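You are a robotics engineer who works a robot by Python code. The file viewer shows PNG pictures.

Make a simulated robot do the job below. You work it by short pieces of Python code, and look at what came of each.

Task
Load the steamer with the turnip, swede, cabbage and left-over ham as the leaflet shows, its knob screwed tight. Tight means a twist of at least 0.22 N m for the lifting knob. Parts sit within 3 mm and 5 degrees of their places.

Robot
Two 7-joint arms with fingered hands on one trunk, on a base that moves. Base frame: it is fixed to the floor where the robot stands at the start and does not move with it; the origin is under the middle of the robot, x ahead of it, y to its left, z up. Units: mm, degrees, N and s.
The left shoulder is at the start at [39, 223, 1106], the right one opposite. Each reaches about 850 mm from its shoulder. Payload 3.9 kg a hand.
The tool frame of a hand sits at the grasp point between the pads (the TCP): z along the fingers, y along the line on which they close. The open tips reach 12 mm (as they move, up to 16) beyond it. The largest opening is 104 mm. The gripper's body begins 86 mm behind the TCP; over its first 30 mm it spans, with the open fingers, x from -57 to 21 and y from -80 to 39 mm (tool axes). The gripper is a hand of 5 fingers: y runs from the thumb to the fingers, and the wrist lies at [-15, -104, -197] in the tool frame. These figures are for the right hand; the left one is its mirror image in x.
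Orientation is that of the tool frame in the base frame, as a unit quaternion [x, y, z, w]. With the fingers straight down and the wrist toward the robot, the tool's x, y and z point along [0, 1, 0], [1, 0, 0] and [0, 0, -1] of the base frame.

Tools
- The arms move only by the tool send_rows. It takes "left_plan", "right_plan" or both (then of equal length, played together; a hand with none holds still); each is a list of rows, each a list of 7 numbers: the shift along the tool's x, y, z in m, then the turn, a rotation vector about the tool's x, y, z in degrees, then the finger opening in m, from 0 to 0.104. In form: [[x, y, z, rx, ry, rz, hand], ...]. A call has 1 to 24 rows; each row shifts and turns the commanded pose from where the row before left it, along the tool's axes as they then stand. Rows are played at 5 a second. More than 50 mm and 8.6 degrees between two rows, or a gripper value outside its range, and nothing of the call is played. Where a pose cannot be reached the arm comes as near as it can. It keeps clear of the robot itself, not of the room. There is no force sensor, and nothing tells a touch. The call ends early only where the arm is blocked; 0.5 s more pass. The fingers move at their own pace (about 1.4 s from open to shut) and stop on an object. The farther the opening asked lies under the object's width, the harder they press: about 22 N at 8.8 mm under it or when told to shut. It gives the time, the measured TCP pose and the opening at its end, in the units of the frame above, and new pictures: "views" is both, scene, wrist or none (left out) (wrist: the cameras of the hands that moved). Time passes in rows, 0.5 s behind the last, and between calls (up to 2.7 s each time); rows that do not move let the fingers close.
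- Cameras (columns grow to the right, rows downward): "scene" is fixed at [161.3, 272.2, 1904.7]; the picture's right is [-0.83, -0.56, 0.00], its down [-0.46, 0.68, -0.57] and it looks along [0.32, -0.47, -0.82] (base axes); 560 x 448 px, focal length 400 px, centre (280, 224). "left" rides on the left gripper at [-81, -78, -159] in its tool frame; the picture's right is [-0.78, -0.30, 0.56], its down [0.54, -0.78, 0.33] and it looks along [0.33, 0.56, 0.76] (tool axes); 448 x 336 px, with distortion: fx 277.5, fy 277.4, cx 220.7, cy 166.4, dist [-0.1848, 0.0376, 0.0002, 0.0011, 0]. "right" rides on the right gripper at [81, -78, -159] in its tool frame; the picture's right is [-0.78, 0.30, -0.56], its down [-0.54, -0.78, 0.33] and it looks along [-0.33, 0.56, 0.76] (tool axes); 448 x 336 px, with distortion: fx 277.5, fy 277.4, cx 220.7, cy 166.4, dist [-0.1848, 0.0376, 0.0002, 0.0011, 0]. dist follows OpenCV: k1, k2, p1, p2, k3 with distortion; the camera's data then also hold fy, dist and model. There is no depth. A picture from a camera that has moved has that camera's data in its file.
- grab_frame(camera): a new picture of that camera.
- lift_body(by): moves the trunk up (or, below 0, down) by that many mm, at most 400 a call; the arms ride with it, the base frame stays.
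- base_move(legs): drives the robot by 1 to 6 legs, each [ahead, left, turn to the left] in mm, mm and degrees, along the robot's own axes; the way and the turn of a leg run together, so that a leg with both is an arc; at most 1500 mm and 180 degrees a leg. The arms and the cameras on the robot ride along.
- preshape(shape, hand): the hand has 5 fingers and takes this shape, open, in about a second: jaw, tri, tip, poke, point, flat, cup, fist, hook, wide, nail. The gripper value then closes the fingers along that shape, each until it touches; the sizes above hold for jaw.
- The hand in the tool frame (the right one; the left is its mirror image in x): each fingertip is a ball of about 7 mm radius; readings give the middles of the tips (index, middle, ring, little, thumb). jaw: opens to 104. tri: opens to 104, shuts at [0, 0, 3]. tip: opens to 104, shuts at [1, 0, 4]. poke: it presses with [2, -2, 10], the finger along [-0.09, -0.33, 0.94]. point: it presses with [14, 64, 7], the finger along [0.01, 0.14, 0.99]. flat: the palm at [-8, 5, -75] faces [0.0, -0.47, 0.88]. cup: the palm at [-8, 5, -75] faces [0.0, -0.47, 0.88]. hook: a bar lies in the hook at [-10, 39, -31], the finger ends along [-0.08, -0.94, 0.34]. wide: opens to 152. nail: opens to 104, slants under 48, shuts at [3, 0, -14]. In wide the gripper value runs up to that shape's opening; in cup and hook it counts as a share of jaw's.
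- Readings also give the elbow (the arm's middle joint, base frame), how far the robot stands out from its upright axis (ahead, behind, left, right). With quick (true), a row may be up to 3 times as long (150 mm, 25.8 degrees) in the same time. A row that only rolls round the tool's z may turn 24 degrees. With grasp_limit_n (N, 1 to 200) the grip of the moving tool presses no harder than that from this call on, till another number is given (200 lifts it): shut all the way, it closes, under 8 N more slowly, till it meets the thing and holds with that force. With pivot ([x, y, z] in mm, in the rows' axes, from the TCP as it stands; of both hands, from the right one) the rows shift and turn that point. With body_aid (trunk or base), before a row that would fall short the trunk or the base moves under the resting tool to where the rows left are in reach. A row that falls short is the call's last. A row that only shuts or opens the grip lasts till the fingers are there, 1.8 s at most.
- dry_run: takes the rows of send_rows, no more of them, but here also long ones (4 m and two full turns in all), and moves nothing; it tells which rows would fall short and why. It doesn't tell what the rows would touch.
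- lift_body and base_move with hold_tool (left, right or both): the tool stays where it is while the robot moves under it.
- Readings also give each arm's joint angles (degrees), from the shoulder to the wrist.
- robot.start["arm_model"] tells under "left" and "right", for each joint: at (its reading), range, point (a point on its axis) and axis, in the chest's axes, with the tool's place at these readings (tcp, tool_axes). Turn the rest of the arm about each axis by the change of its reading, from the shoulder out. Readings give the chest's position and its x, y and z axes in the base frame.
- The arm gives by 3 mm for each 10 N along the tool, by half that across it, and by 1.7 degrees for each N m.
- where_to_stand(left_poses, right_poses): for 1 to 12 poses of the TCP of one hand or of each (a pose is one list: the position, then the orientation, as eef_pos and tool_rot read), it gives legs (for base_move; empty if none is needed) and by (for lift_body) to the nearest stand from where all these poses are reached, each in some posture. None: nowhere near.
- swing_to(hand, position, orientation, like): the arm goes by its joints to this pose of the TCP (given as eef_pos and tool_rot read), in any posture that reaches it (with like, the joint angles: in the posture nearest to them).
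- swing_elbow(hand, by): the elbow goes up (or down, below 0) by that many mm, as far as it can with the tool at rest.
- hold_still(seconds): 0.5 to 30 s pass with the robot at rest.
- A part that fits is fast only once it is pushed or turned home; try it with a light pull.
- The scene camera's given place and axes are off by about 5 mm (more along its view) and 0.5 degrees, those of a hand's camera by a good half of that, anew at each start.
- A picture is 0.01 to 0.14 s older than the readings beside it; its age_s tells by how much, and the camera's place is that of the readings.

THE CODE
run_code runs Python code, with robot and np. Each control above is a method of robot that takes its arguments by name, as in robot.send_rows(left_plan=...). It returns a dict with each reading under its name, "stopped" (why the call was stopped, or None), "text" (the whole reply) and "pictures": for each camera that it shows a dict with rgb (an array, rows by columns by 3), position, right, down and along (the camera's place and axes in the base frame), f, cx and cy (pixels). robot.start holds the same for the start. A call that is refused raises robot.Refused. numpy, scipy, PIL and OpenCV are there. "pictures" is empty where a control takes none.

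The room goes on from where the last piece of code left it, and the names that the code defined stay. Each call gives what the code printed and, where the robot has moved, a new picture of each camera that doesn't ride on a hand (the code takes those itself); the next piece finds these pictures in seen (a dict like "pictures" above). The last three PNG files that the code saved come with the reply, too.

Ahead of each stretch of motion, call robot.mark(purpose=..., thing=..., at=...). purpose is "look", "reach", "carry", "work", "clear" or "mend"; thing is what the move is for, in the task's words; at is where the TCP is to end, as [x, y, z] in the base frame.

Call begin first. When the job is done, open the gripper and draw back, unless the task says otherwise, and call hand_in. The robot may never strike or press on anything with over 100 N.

Request:
begin()

```text
The code runs in /workdir/runs/start0.
time: 0.0
left_eef_pos: [366.0, -57.0, 1217.7]
left_tool_rot: [0.707, 0.707, 0.0, 0.0]
left_opening: 103.6
left_shape: jaw
left_fingertips: [[-6.1, 58.2, 3.2], [10.7, 59.6, 4.3], [27.8, 58.9, -0.4], [42.2, 57.2, -18.9], [-0.2, -58.6, 1.6]]
left_joint angles: [134.9, 7.5, -71.9, 93.3, -86.6, 108.1, -93.2]
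left_elbow: [288.2, 247.0, 1313.8]
right_eef_pos: [344.2, -446.2, 1159.7]
right_tool_rot: [0.707, 0.707, 0.001, 0.0]
right_opening: 103.6
right_shape: jaw
right_fingertips: [[6.1, 58.5, 3.3], [-10.8, 58.9, 4.5], [-28.2, 59.6, 0.2], [-43.5, 56.4, -19.4], [0.0, -58.5, 1.8]]
right_joint angles: [22.6, 94.2, 32.1, 109.2, 97.7, -99.9, 21.7]
right_elbow: [42.5, -548.1, 1142.7]
trunk travel left (down, up): [-225.0, 166.0]
robot x, y, heading: [-5.4, 0.1, 0.2]
stands out: [441.0, 405.0, 306.0, 616.0]
chest position: [-0.3, -3.1, 1109.4]
chest axes: [[0.995, 0.0002, -0.1003], [0.0, 1.0, 0.0023], [0.1003, -0.0023, 0.9949]]
at 0 s; pictures: scene
```

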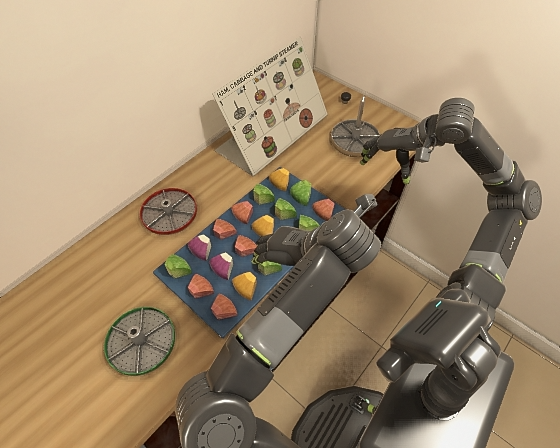

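```python
from PIL import Image
import cv2, json
print(robot.start.keys())
def save(p,name,scale=2,crop=None):
    im=Image.fromarray(p['rgb'])
    if crop: im=im.crop(crop)
    im=im.resize((int(im.width*scale),int(im.height*scale)),Image.LANCZOS)
    im.save(name)
P={}
for c in ['scene','left','right']:
    r=robot.grab_frame(camera=c)
    print(r['text'])
    P[c]=r['pictures'][c]
    print({k:v for k,v in P[c].items() if k!='rgb'})
save(P['scene'],'s.png',2.5)
save(P['left'],'l.png',2.5)
save(P['right'],'r.png',2.5)
print(robot.start['arm_model'])
```

```text
dict_keys(['stopped', 'text', 'time', 'left_eef_pos', 'left_tool_rot', 'left_opening', 'left_shape', 'left_fingertips', 'left_joint angles', 'left_elbow', 'right_eef_pos', 'right_tool_rot', 'right_opening', 'right_shape', 'right_fingertips', 'right_joint angles', 'right_elbow', 'trunk travel left (down, up)', 'robot x, y, heading', 'stands out', 'chest position', 'chest axes', 'pictures', 'arm_model'])
taken
{'position': array([ 161.3,  272.2, 1904.7]), 'right': array([-0.8278, -0.561 ,  0.    ]), 'down': array([-0.4597,  0.6783, -0.5733]), 'along': array([ 0.3216, -0.4746, -0.8194]), 'f': 400.5, 'cx': 280.0, 'cy': 224.0, 'age_s': 0.097}
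taken
{'position': array([ 286.5, -137.7, 1377. ]), 'right': array([-0.2973, -0.7757, -0.5568]), 'down': array([-0.7762,  0.5359, -0.3321]), 'along': array([ 0.556 ,  0.3335, -0.7614]), 'f': 277.5, 'cx': 220.7, 'cy': 166.4, 'fy': 277.4, 'dist': array([-0.1848,  0.0376,  0.0002,  0.0011,  0.    ]), 'model': 'radial', 'age_s': 0.091}
taken
{'position': array([ 263.1, -363.2, 1316.7]), 'right': array([ 0.2977, -0.7769,  0.5548]), 'down': array([-0.7772, -0.5346, -0.3317]), 'along': array([ 0.5543, -0.3325, -0.763 ]), 'f': 277.5, 'cx': 220.7, 'cy': 166.4, 'fy': 277.4, 'dist': array([-0.1848,  0.0376,  0.0002,  0.0011,  0.    ]), 'model': 'radial', 'age_s': 0.113}
{'left': {'at': [134.93, 7.48, -71.94, 93.34, -86.61, 108.1, -93.2], 'range': [[-66.0, 170.0], [-23.0, 147.0], [-147.0, 147.0], [2.0, 144.0], [-164.0, 164.0], [-115.0, 115.0], [-172.0, 172.0]], 'point': [[39.7, 156.0, 0.2], [39.7, 225.6, 0.1], [108.7, 238.5, 68.9], [267.0, 249.8, 235.6], [264.2, 159.6, 275.8], [228.8, -35.3, 330.9], [266.1, -35.5, 290.5]], 'axis': [[-0.0002, -1.0, 0.0023], [-0.7064, 0.0018, 0.7079], [-0.7019, -0.1316, -0.7], [0.7001, -0.309, -0.6438], [0.1723, 0.948, -0.2677], [0.7331, 0.0581, 0.6776], [-0.6789, 0.0029, 0.7343]], 'slides': [False, False, False, False, False, False, False], 'tcp': [352.5, -51.0, 145.2], 'tool_axes': [[0.0003, 1.0, -0.0037], [0.995, 0.0001, 0.1003], [0.1003, -0.0037, -0.995]]}, 'right': {'at': [22.59, 94.22, 32.08, 109.23, 97.7, -99.88, 21.72], 'range': [[-66.0, 170.0], [-23.0, 147.0], [-147.0, 147.0], [2.0, 144.0], [-164.0, 164.0], [-115.0, 115.0], [-172.0, 172.0]], 'point': [[39.6, -151.0, 0.9], [39.6, -220.5, 1.1], [36.8, -318.5, 8.0], [41.9, -546.4, 40.4], [98.9, -529.4, 119.3], [213.2, -454.0, 272.6], [250.5, -454.1, 232.2]], 'axis': [[-0.0002, -1.0, 0.0023], [-0.9232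, -0.0007, -0.3843], [-0.0285, -0.9971, 0.0702], [-0.815, 0.0638, 0.5759], [0.5558, 0.367, 0.7459], [0.2715, -0.9282, 0.2544], [0.6788, -0.0027, -0.7343]], 'slides': [False, False, False, False, False, False, False], 'tcp': [336.9, -439.6, 86.8], 'tool_axes': [[0.0003, 1.0, -0.0034], [0.995, 0.0, 0.1002], [0.1001, -0.0034, -0.995]]}}
at 0 s; pictures: s.png, l.png, r.png
```

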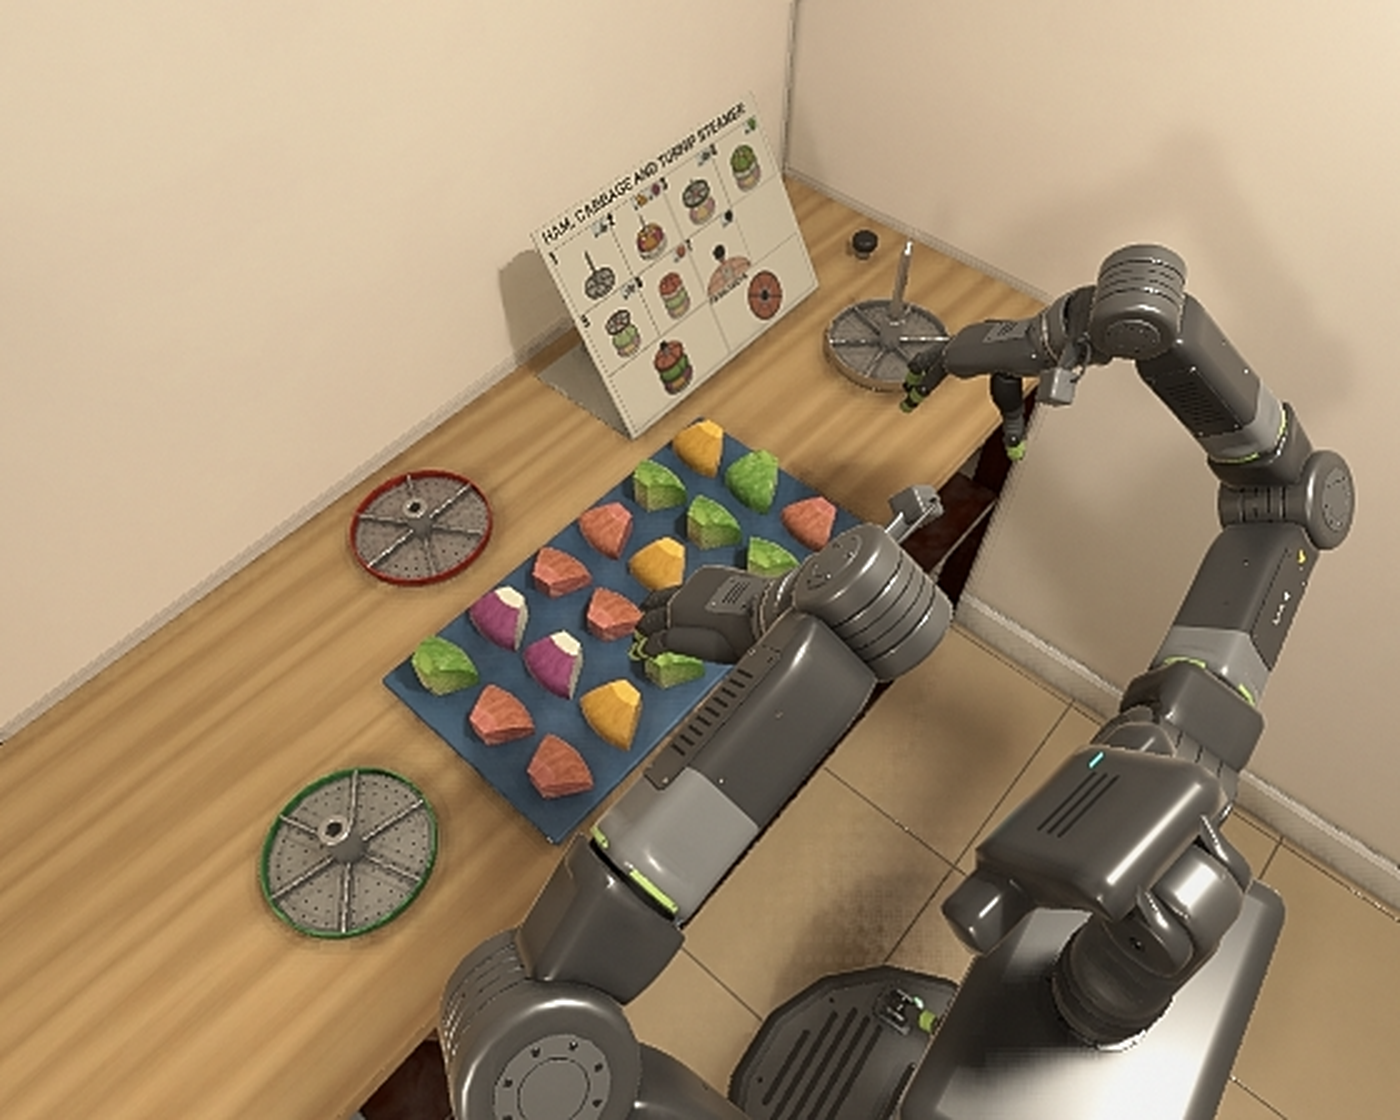

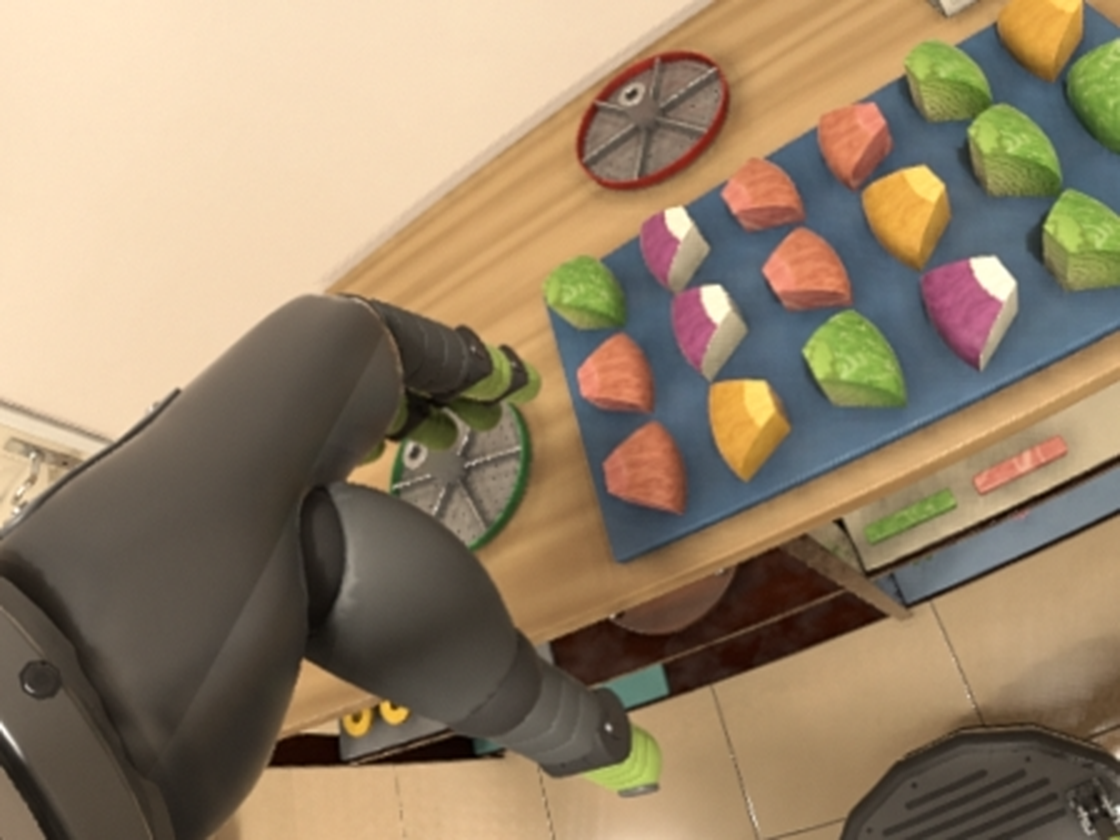

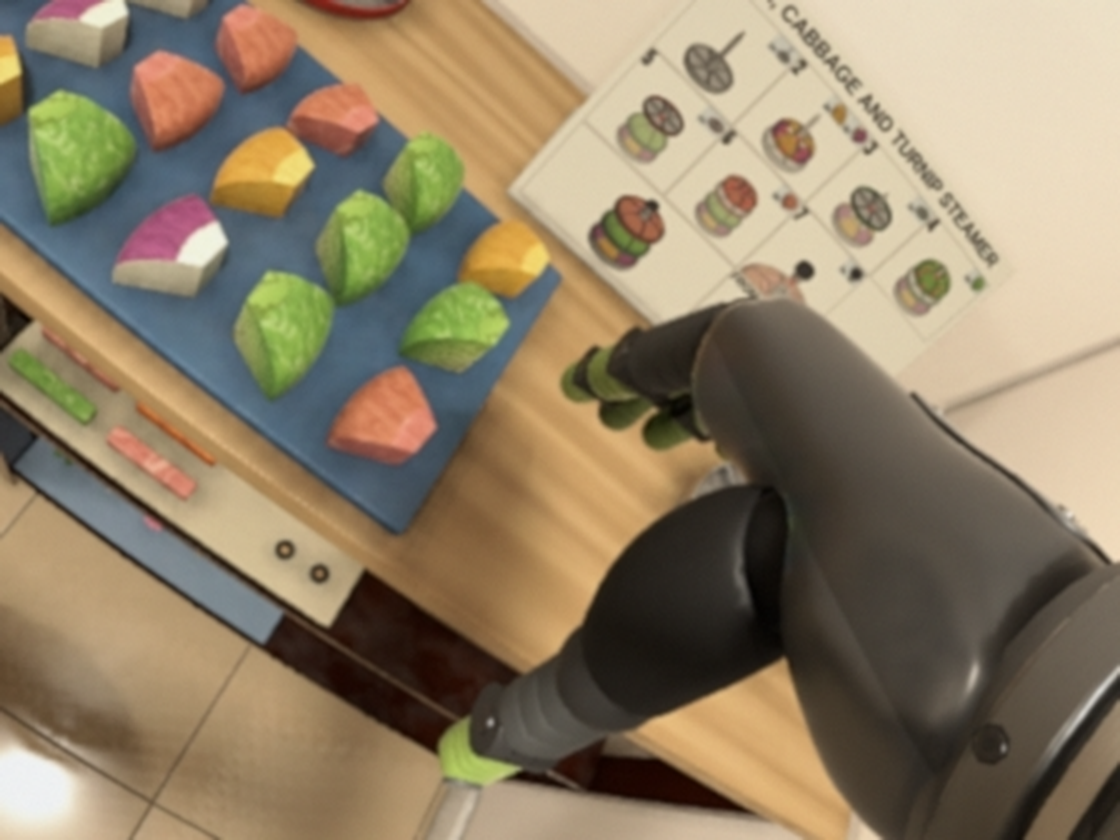

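```python
def grab(c,n=1):
    ps=[robot.grab_frame(camera=c)['pictures'][c] for i in range(n)]
    p=dict(ps[0]); p['rgb']=np.clip(np.mean([q['rgb'].astype(float) for q in ps],0)+0.5,0,255).astype(np.uint8)
    return p
S0=grab('scene',8); R0=grab('right',8); L0=grab('left',8)
def up(p,name,crop,scale):
    x0,y0,x1,y1=crop
    im=cv2.resize(p['rgb'][y0:y1,x0:x1],None,fx=scale,fy=scale,interpolation=cv2.INTER_CUBIC)
    Image.fromarray(im).save(name)
up(S0,'s.png',(200,30,340,180),8)
up(R0,'r.png',(200,0,420,150),6)
up(S0,'l.png',(310,80,420,170),10)
```

```text
at 0 s; pictures: s.png, r.png, l.png
```

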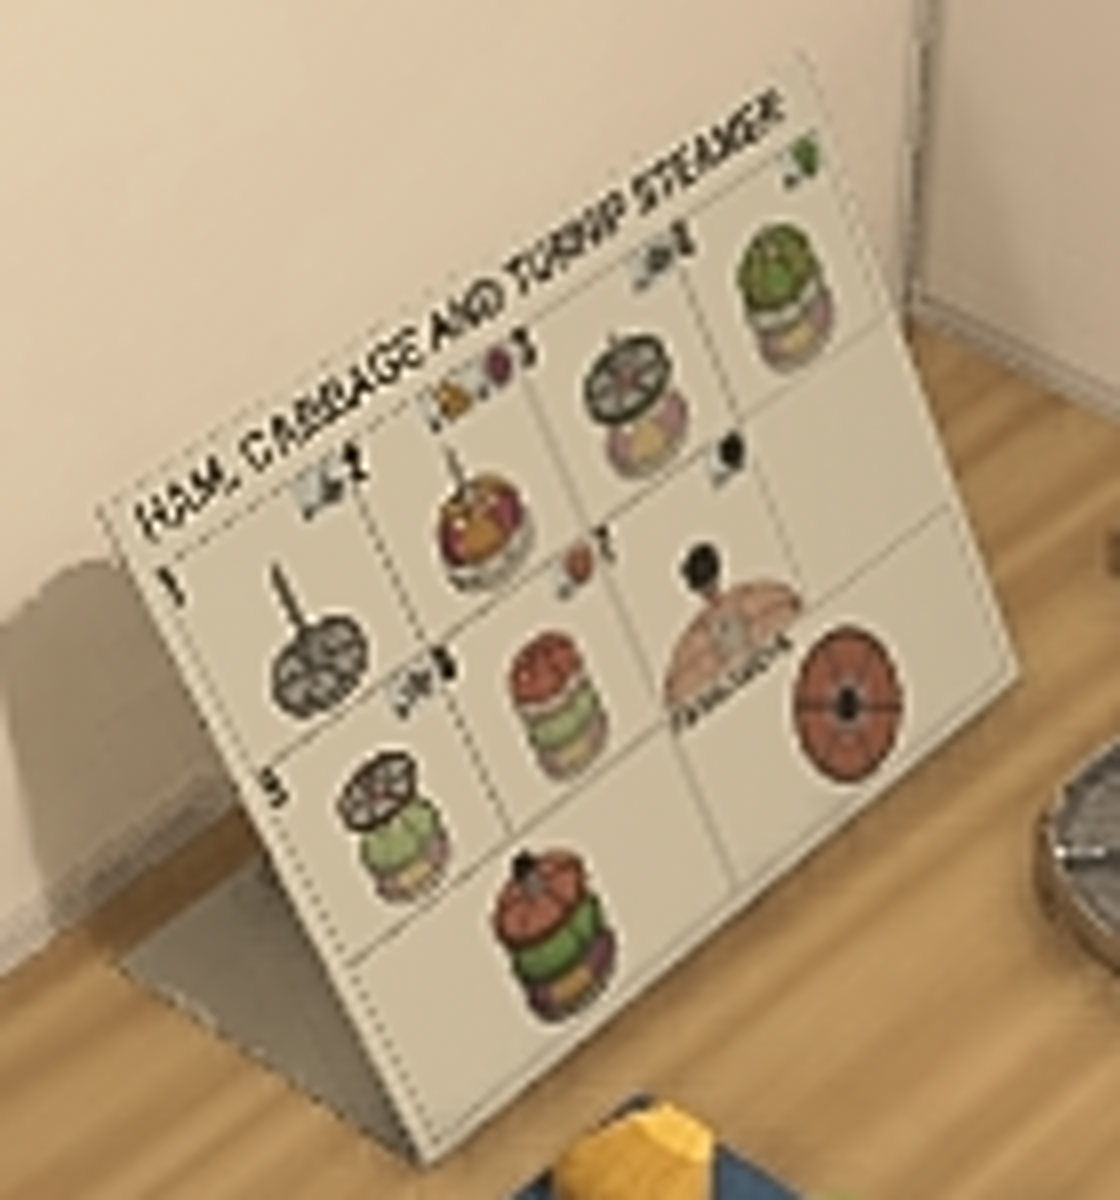

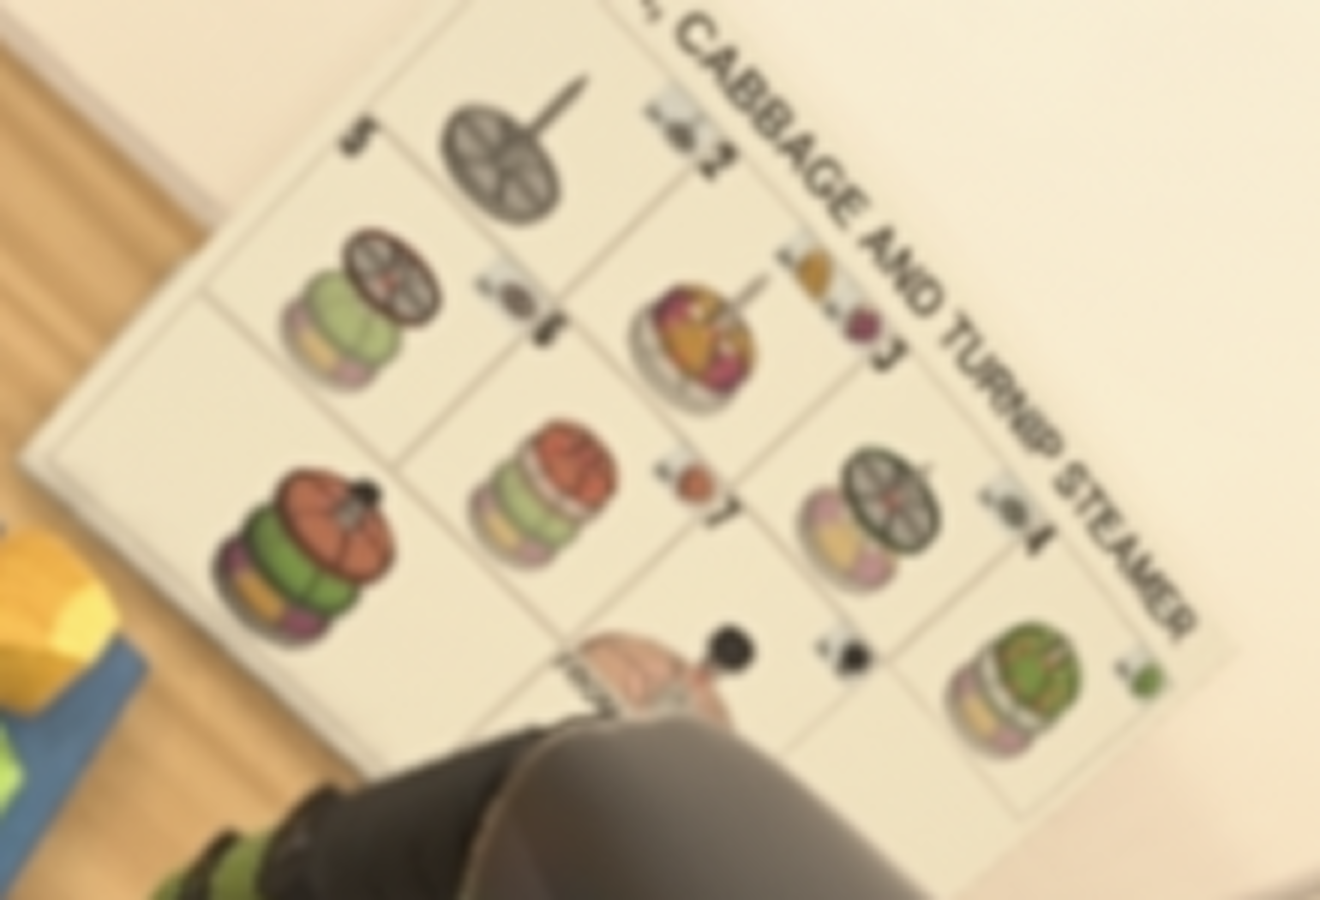

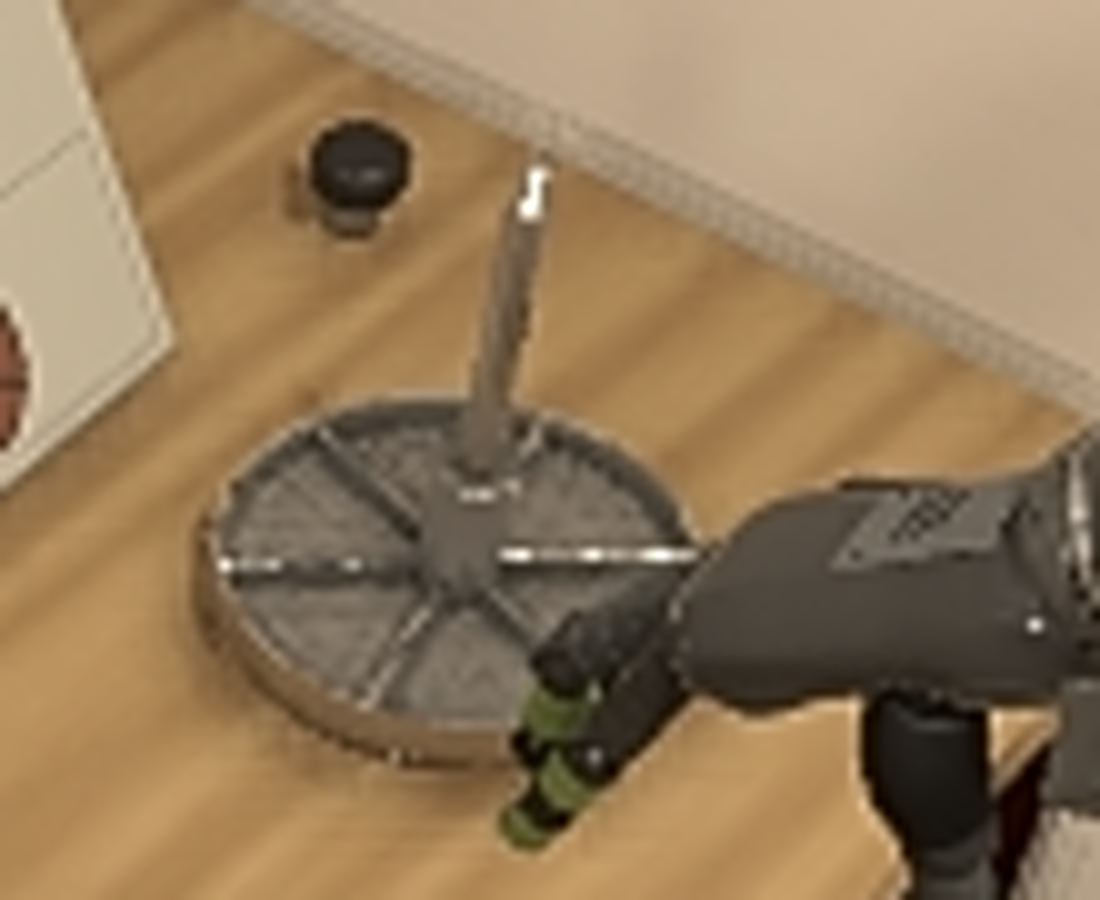

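```python
from scipy.spatial.transform import Rotation as Rot
from scipy.optimize import least_squares
np.set_printoptions(precision=1,suppress=True,linewidth=160)
def camR(p):
    R=np.array([p['right'],p['down'],p['along']],float)
    u,s,vt=np.linalg.svd(R); return u@vt
def Kof(p): return np.array([[p['f'],0,p['cx']],[0,p.get('fy',p['f']),p['cy']],[0,0,1.]])
def Dof(p): return np.array(p.get('dist',np.zeros(5)),float)
def ray(p,uv):
    n=cv2.undistortPointsIter(np.array([[uv]],float),Kof(p),Dof(p),None,None,(3,50,1e-9))[0,0]
    d=camR(p).T@np.array([n[0],n[1],1.]); return np.array(p['position'],float),d/np.linalg.norm(d)
def proj(p,X):
    X=np.atleast_2d(np.array(X,float)); c=(X-p['position'])@camR(p).T
    x=c[:,0]/c[:,2];y=c[:,1]/c[:,2];r2=x*x+y*y;k=Dof(p)
    f=1+k[0]*r2+k[1]*r2*r2+k[4]*r2**3
    xd=x*f+2*k[2]*x*y+k[3]*(r2+2*x*x); yd=y*f+k[2]*(r2+2*y*y)+2*k[3]*x*y
    return np.stack([p['f']*xd+p['cx'],p.get('fy',p['f'])*yd+p['cy']],1)
def onz(p,uv,z):
    o,d=ray(p,uv); return o+d*(z-o[2])/d[2]
def tri(obs):
    A=np.zeros((3,3));b=np.zeros(3)
    for p,uv in obs:
        o,d=ray(p,uv);M=np.eye(3)-np.outer(d,d);A+=M;b+=M@o
    X=np.linalg.solve(A,b)
    return X,[np.round(proj(p,X)[0]-uv,1) for p,uv in obs]
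def upg(p,name,crop,scale,step=10,pts=None,lines=None):
    x0,y0,x1,y1=crop
    im=cv2.resize(p['rgb'][y0:y1,x0:x1],None,fx=scale,fy=scale,interpolation=cv2.INTER_CUBIC).copy()
    f=lambda u,v:(int(round((u-x0+0.5)*scale-0.5)),int(round((v-y0+0.5)*scale-0.5)))
    if step:
        for u in range((x0//step+1)*step,x1,step):
            a=f(u,y0)[0]; cv2.line(im,(a,0),(a,8),(0,0,255),1); cv2.putText(im,str(u),(a-12,20),0,0.4,(0,0,255),1)
        for v in range((y0//step+1)*step,y1,step):
            a=f(x0,v)[1]; cv2.line(im,(0,a),(8,a),(0,0,255),1); cv2.putText(im,str(v),(10,a+4),0,0.4,(0,0,255),1)
    if pts is not None:
        for q in pts: cv2.circle(im,f(*q),2,(0,255,255),-1)
    if lines is not None:
        for L in lines:
            cv2.polylines(im,[np.array([f(*q) for q in L],np.int32)],False,(0,255,255),1,cv2.LINE_AA)
    Image.fromarray(im).save(name)
upg(S0,'s.png',(140,155,350,345),6)
upg(L0,'l.png',(200,0,448,235),5)
upg(R0,'r.png',(0,0,240,225),5)
```

```text
at 0 s; pictures: s.png, l.png, r.png
```

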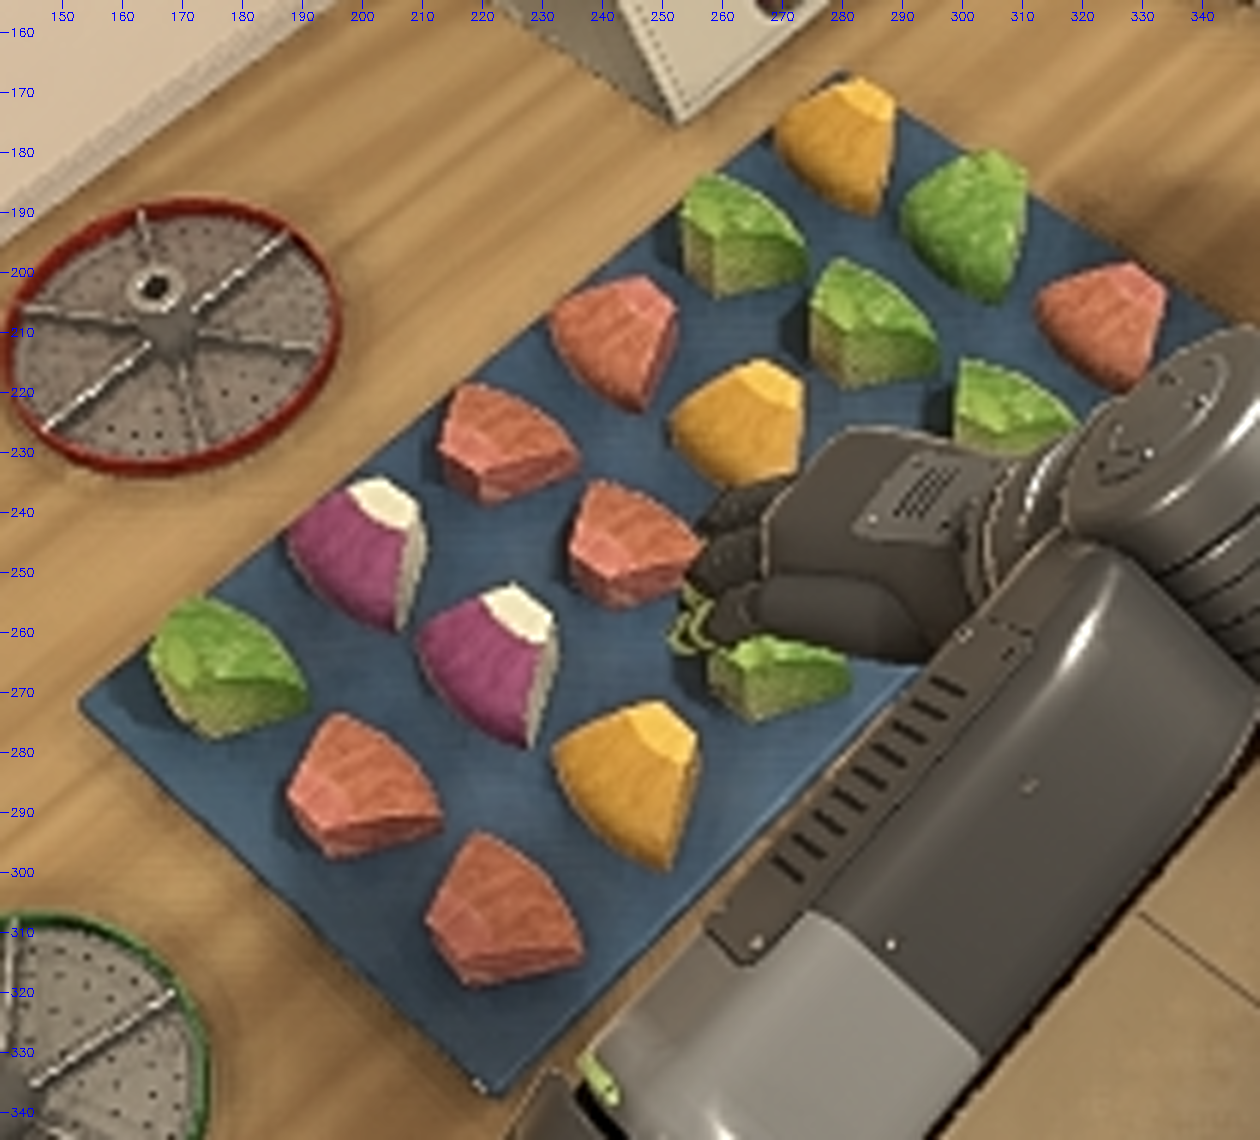

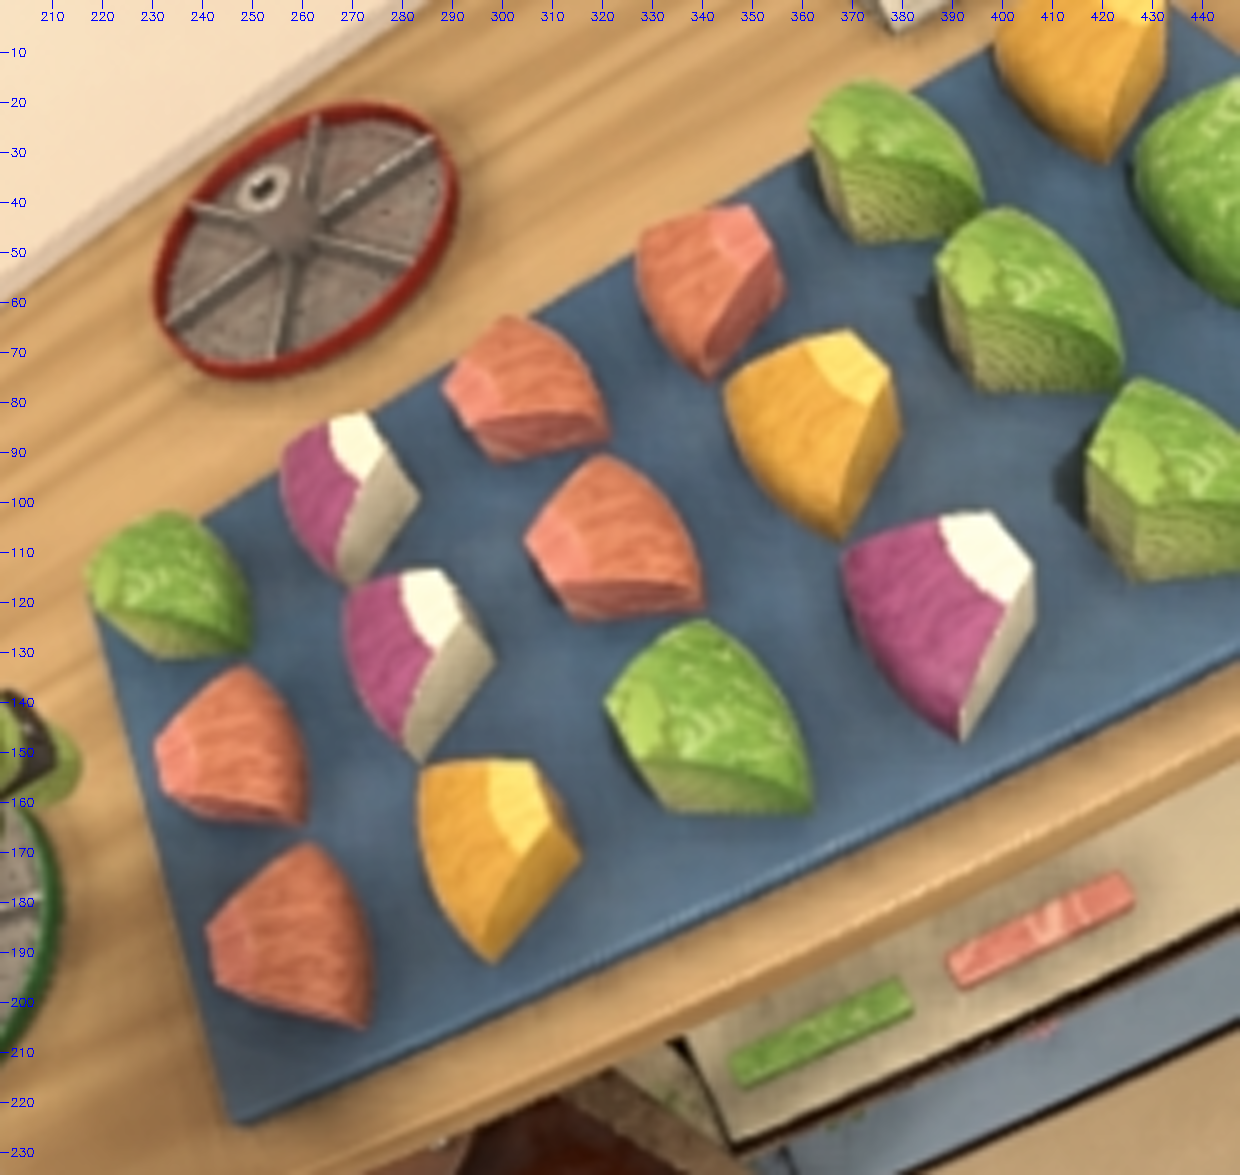

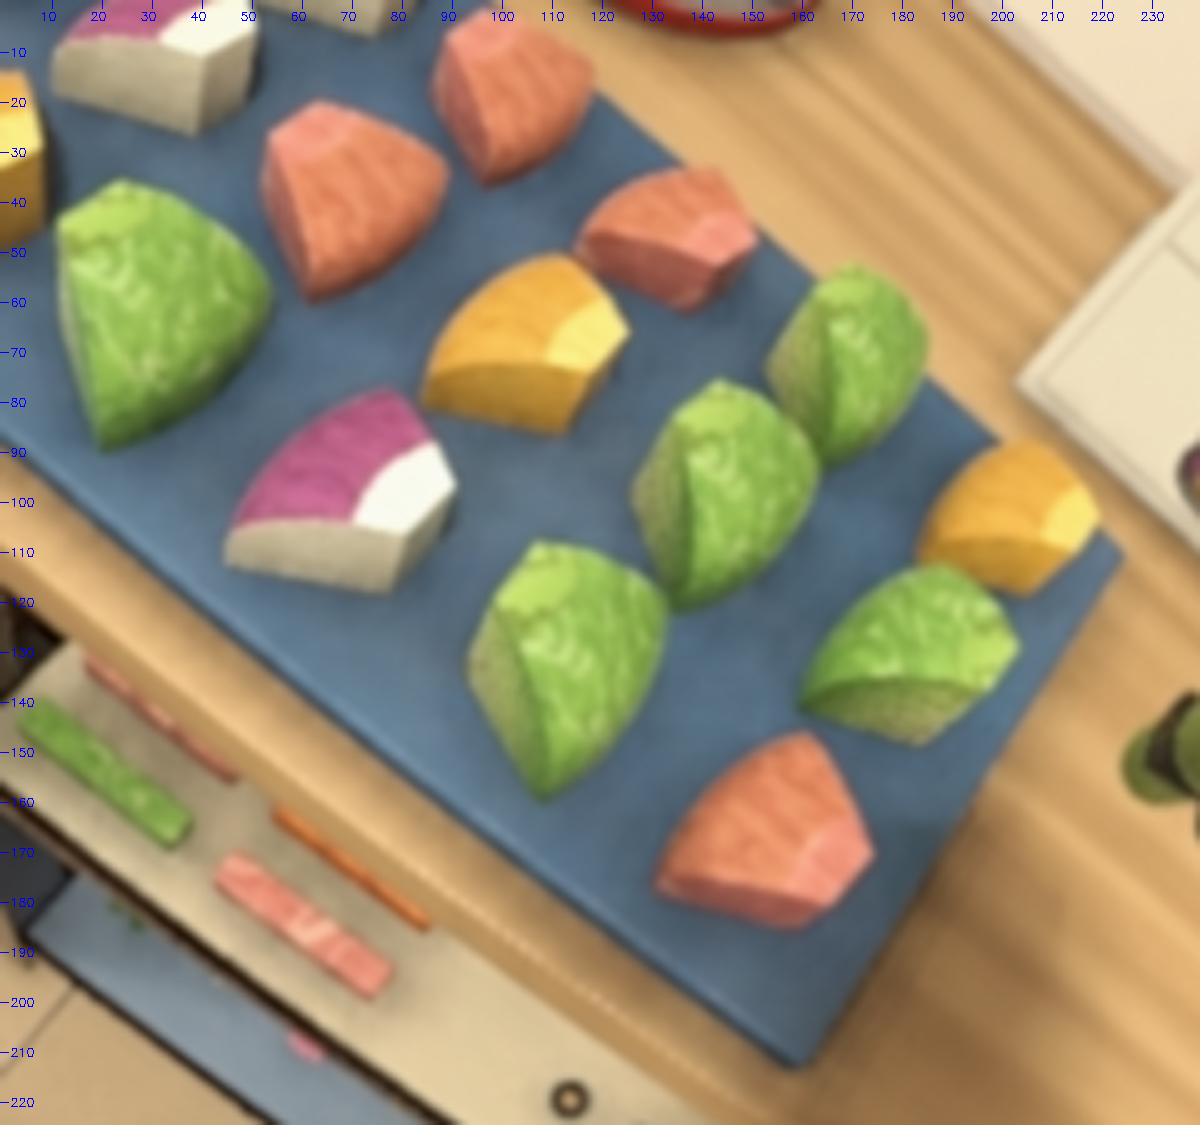

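```python
def g(crop,scale): return lambda x,y:(crop[0]+(x+0.5)/scale-0.5,crop[1]+(y+0.5)/scale-0.5)
s=g((140,155),6); l=g((200,0),5); r=g((0,0),5)
T={
'board near-left':[(S0,s(492,1097)),(L0,l(238,1125))],
'board far-right':[(S0,s(838,68)),(R0,r(1127,555))],
'leaflet corner':[(S0,s(680,126)),(L0,l(897,35)),(R0,r(1014,383))],
'red hole':[(S0,s(154,287)),(L0,l(262,187))],
'turnip3 outer R':[(L0,l(961,742)),(R0,r(224,563))],
'turnip3 inner top R':[(L0,l(1034,566)),(R0,r(404,533))],
'turnip3 inner top L':[(L0,l(990,512)),(R0,r(457,484))],
'turnip3 flat R':[(L0,l(1005,604)),(R0,r(354,520))],
'turnip3 flat L':[(L0,l(939,517)),(R0,r(432,443))],
'turnip3 inner bot R':[(L0,l(1036,615)),(R0,r(388,592))],
'turnip3 outer L':[(L0,l(841,560)),(R0,r(388,388))],
'swede2 outer R':[(L0,l(838,542)),(R0,r(420,405))],
'swede2 inner top R':[(S0,s(803,378)),(L0,l(889,371)),(R0,r(583,373))],
'swede2 inner top L':[(S0,s(770,360)),(L0,l(850,329)),(R0,r(630,332))],
'swede2 inner bot R':[(L0,l(902,433)),(R0,r(562,433))],
'turnip2 outer R':[(S0,s(528,749)),(L0,l(419,762)),(R0,r(52,95))],
'turnip2 inner top R':[(S0,s(554,614)),(L0,l(466,613)),(R0,r(205,55))],
'turnip2 inner bot R':[(L0,l(496,661)),(R0,r(196,135))],
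'ham outer':[(S0,s(641,412)),(L0,l(707,380)),(R0,r(573,250))],
}
for k,v in T.items(): print(k,*tri(v))
```

```text
board near-left [483.6  65.4 893.9] [array([-0.2, -0.2]), array([0.2, 0.4])]
board far-right [ 690.3 -503.8  906.4] [array([-0. , -0.2]), array([-0.2,  0.1])]
leaflet corner [ 746.3 -422.9  896.9] [array([-1. , -0.1]), array([ 2.8, -0.2]), array([-0.7, -1. ])]
red hole [ 867.2 -151.1  949.3] [array([0. , 0.5]), array([ 0. , -0.6])]
turnip3 outer R [ 467.5 -234.6  889.4] [array([0.3, 0.6]), array([ 0.5, -0.5])]
turnip3 inner top R [ 489.5 -281.   929.5] [array([0.2, 0.5]), array([ 0.4, -0.4])]
turnip3 inner top L [ 515.9 -283.2  927.6] [array([0.2, 0.4]), array([ 0.3, -0.3])]
turnip3 flat R [ 485.2 -266.4  926.9] [array([0.2, 0.5]), array([ 0.4, -0.4])]
turnip3 flat L [ 524.  -268.8  928. ] [array([0.3, 0.8]), array([ 0.7, -0.6])]
turnip3 inner bot R [ 489.9 -281.6  892.8] [array([0.3, 0.8]), array([ 0.6, -0.6])]
turnip3 outer L [ 545.6 -239.5  905. ] [array([-0. , -0.1]), array([-0.1,  0.1])]
swede2 outer R [ 561.4 -246.6  886.8] [array([0.2, 0.5]), array([ 0.4, -0.4])]
swede2 inner top R [ 570.8 -290.9  943.1] [array([-1.2,  0. ]), array([3.5, 0.6]), array([-0.3, -1.7])]
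swede2 inner top L [ 593.5 -292.3  943.9] [array([-1.7, -0.9]), array([4. , 0.7]), array([-1.9, -1.1])]
swede2 inner bot R [ 583.8 -291.8  890.1] [array([0.1, 0.3]), array([ 0.3, -0.3])]
turnip2 outer R [574.1 -70.8 897.3] [array([-0.9, -0. ]), array([2.4, 0.3]), array([-0.8, -1.5])]
turnip2 inner top R [ 592.1 -119.3  938.4] [array([-1.1, -0.5]), array([2.3, 0.6]), array([-1.1, -1. ])]
turnip2 inner bot R [ 604.1 -113.3  885.6] [array([0.1, 0.3]), array([ 0.3, -0.3])]
ham outer [ 642.6 -249.9  907.2] [array([-1.1, -0.4]), array([ 2.3, -0.2]), array([-1.5, -0.5])]
at 0 s; pictures: none, as the robot has not moved
```

```python
s2=g((310,80),10)
zt=890
for k,uv,z in [('base hub',s2(462,555),zt+15),('knob foot',s2(352,222),zt),('rim L',s2(215,565),zt+22),('rim R',s2(695,552),zt+22),
   ('corner',(787/2.5,175/2.5),zt),('wall/table front',(1045/2.5,302/2.5),zt),('table edge',(1030/2.5,395/2.5),zt),('table edge2',(360/2.5,1115/2.5),zt),
   ('green hub',(347/2.5,850/2.5),zt+5),('red hub',s(170,335),zt+5),('back wall',(0,740/2.5),zt),('leaflet R',(820/2.5,287/2.5),zt),('leaflet L',s(680,126),zt),('leaf back',(537/2.5,375/2.5),zt)]:
    print(k,onz(S0,uv,z))
c=onz(S0,s2(462,555),zt+15)
for h in [30,60,100,140,160,180]: print(h,proj(S0,[c[0],c[1],zt+h]), s2(537,170))
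for h in ['left','right']:
    p=P[h]; R=Rot.from_quat(robot.start[h+'_tool_rot']).as_matrix()
    print(h,R.T@(p['position']-np.array(robot.start[h+'_eef_pos'])), np.round(camR(p)@R,4).tolist())
print(robot.start['left_tool_rot'],robot.start['left_eef_pos'])
upg(S0,'s.png',(90,295,190,385),11)
upg(S0,'l.png',(130,175,210,245),13)
```

```text
base hub [ 547.2 -784.2  905. ]
knob foot [ 677.9 -944.   890. ]
rim L [ 615.1 -722.7  912. ]
rim R [ 476.1 -825.1  912. ]
corner [  883.7 -1056.3   890. ]
wall/table front [  395.2 -1000.9   890. ]
table edge [ 335.6 -807.4  890. ]
table edge2 [471.7 354.2 890. ]
green hub [653.5 189.9 895. ]
red hub [ 879.3 -157.7  895. ]
back wall [1060.8  315.7  890. ]
leaflet R [ 693.4 -840.   890. ]
leaflet L [ 747.3 -429.4  890. ]
leaf back [ 931.2 -451.1  890. ]
30 [[356.4 131.9]] (363.25, 96.55)
60 [[357.7 125.4]] (363.25, 96.55)
100 [[359.6 116.4]] (363.25, 96.55)
140 [[361.5 106.9]] (363.25, 96.55)
160 [[362.5 102. ]] (363.25, 96.55)
180 [[363.6  96.9]] (363.25, 96.55)
left [ -80.7  -79.5 -159.3] [[-0.7756, -0.2973, 0.5568], [0.5359, -0.7762, 0.3321], [0.3335, 0.556, 0.7614]]
right [  83.2  -80.9 -157. ] [[-0.7761, 0.2985, -0.5555], [-0.5351, -0.7777, 0.3298], [-0.3336, 0.5532, 0.7633]]
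[0.707, 0.707, 0.0, 0.0] [366.0, -57.0, 1217.7]
at 0 s; pictures: s.png, l.png
```

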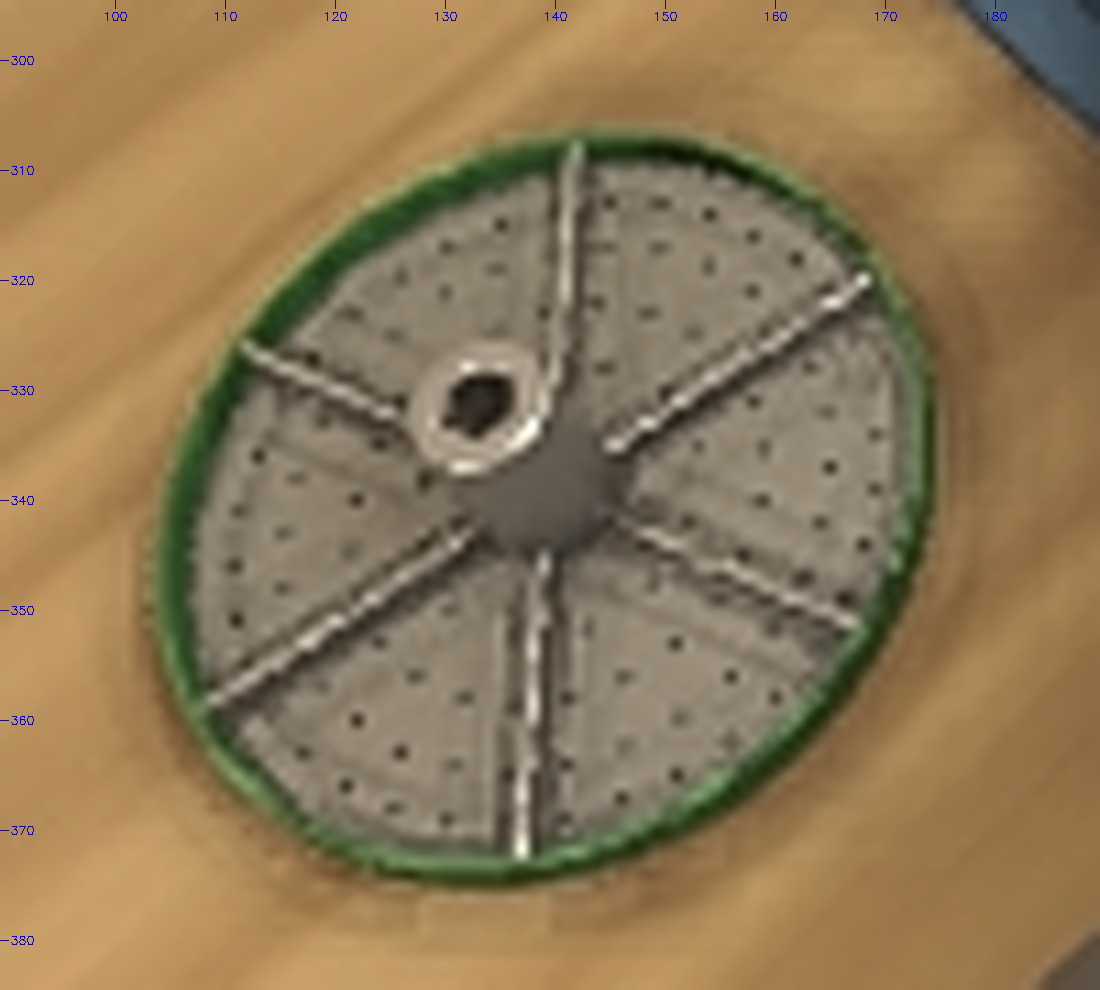

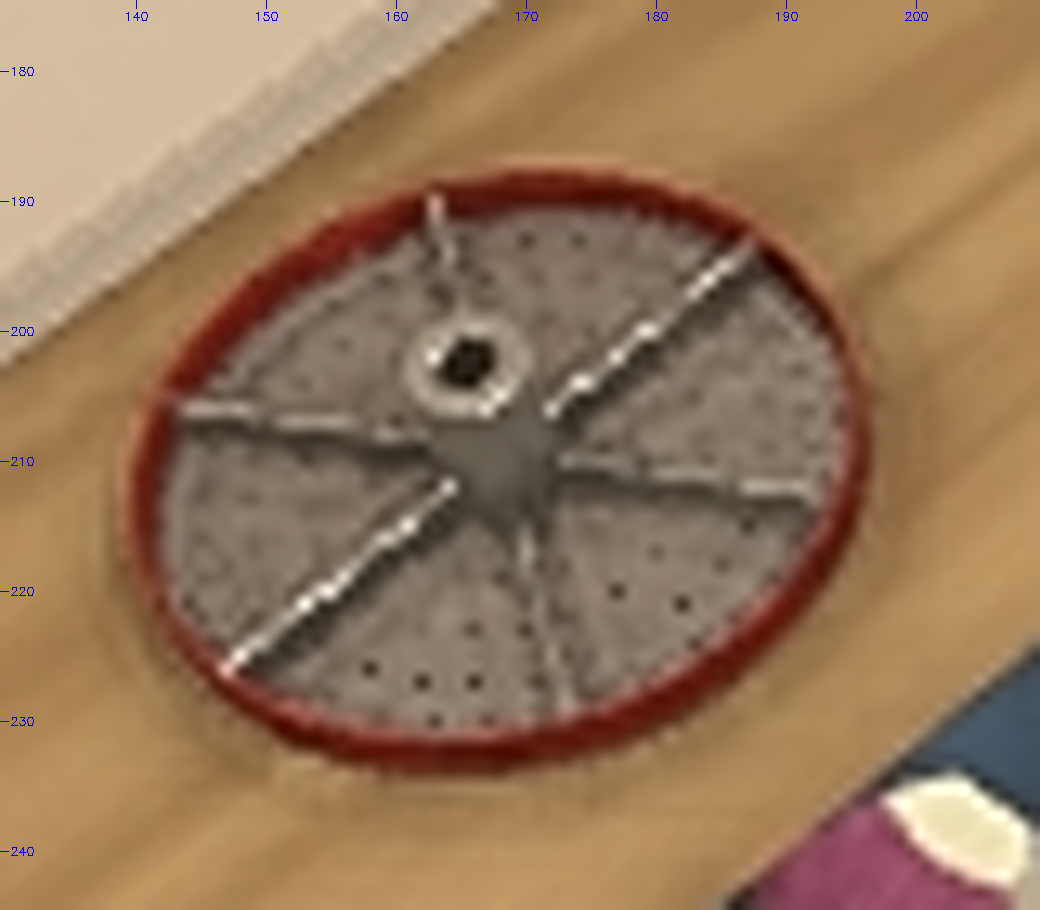

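```python
import time, os
print(os.cpu_count())
print(tri([(S0,(905/2.5,1012/2.5)),(L0,(1105/2.5,808/2.5))]))
upg(S0,'s.png',(270,300,560,448),4)
upg(L0,'l.png',(200,180,448,336),5)
q0=[0.7071,0.7071,0,0]
for pos in ([547,-830,920],[650,-784,920],[879,-158,930],[678,-944,920]):
    print(pos,robot.where_to_stand(right_poses=[pos+q0])['text'])
print(robot.dry_run(right_plan=[[-0.384,0.2,0.2,0,0,0,0.1]])['text'])
```

```text
2
(array([  73.8, -179.1,  184.8]), [array([-0.3, -0. ]), array([0.3, 0.2])])
[547, -830, 920] legs: [[150.0, -225.0, 0.0]]
by: 0.0
[650, -784, 920] legs: [[150.0, -225.0, 0.0]]
by: 0.0
[879, -158, 930] legs: [[150.0, 0.0, 0.0], [0.0, 0.0, 15.0]]
by: -100.0
[678, -944, 920] legs: [[150.0, -375.0, 0.0], [0.0, 0.0, 15.0]]
by: 0.0
right hand would fall short: row 1 (row 1: joint 1 at its end (1 is at the shoulder); short by 126.0 mm and 0.0 degrees; no clear posture reaches the last pose from here; it does with the base 0.0 mm ahead and -200.0 to the left; with body_aid the robot looks for a place from which the rows are in reach)
right fingertips at the last pose, as now bent (base frame): [[601.0, -822.0, 957.0], [602.0, -839.0, 956.0], [602.0, -856.0, 960.0], [600.0, -871.0, 979.0], [484.0, -828.0, 958.0]]
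at 0 s; pictures: scene, s.png, l.png
```

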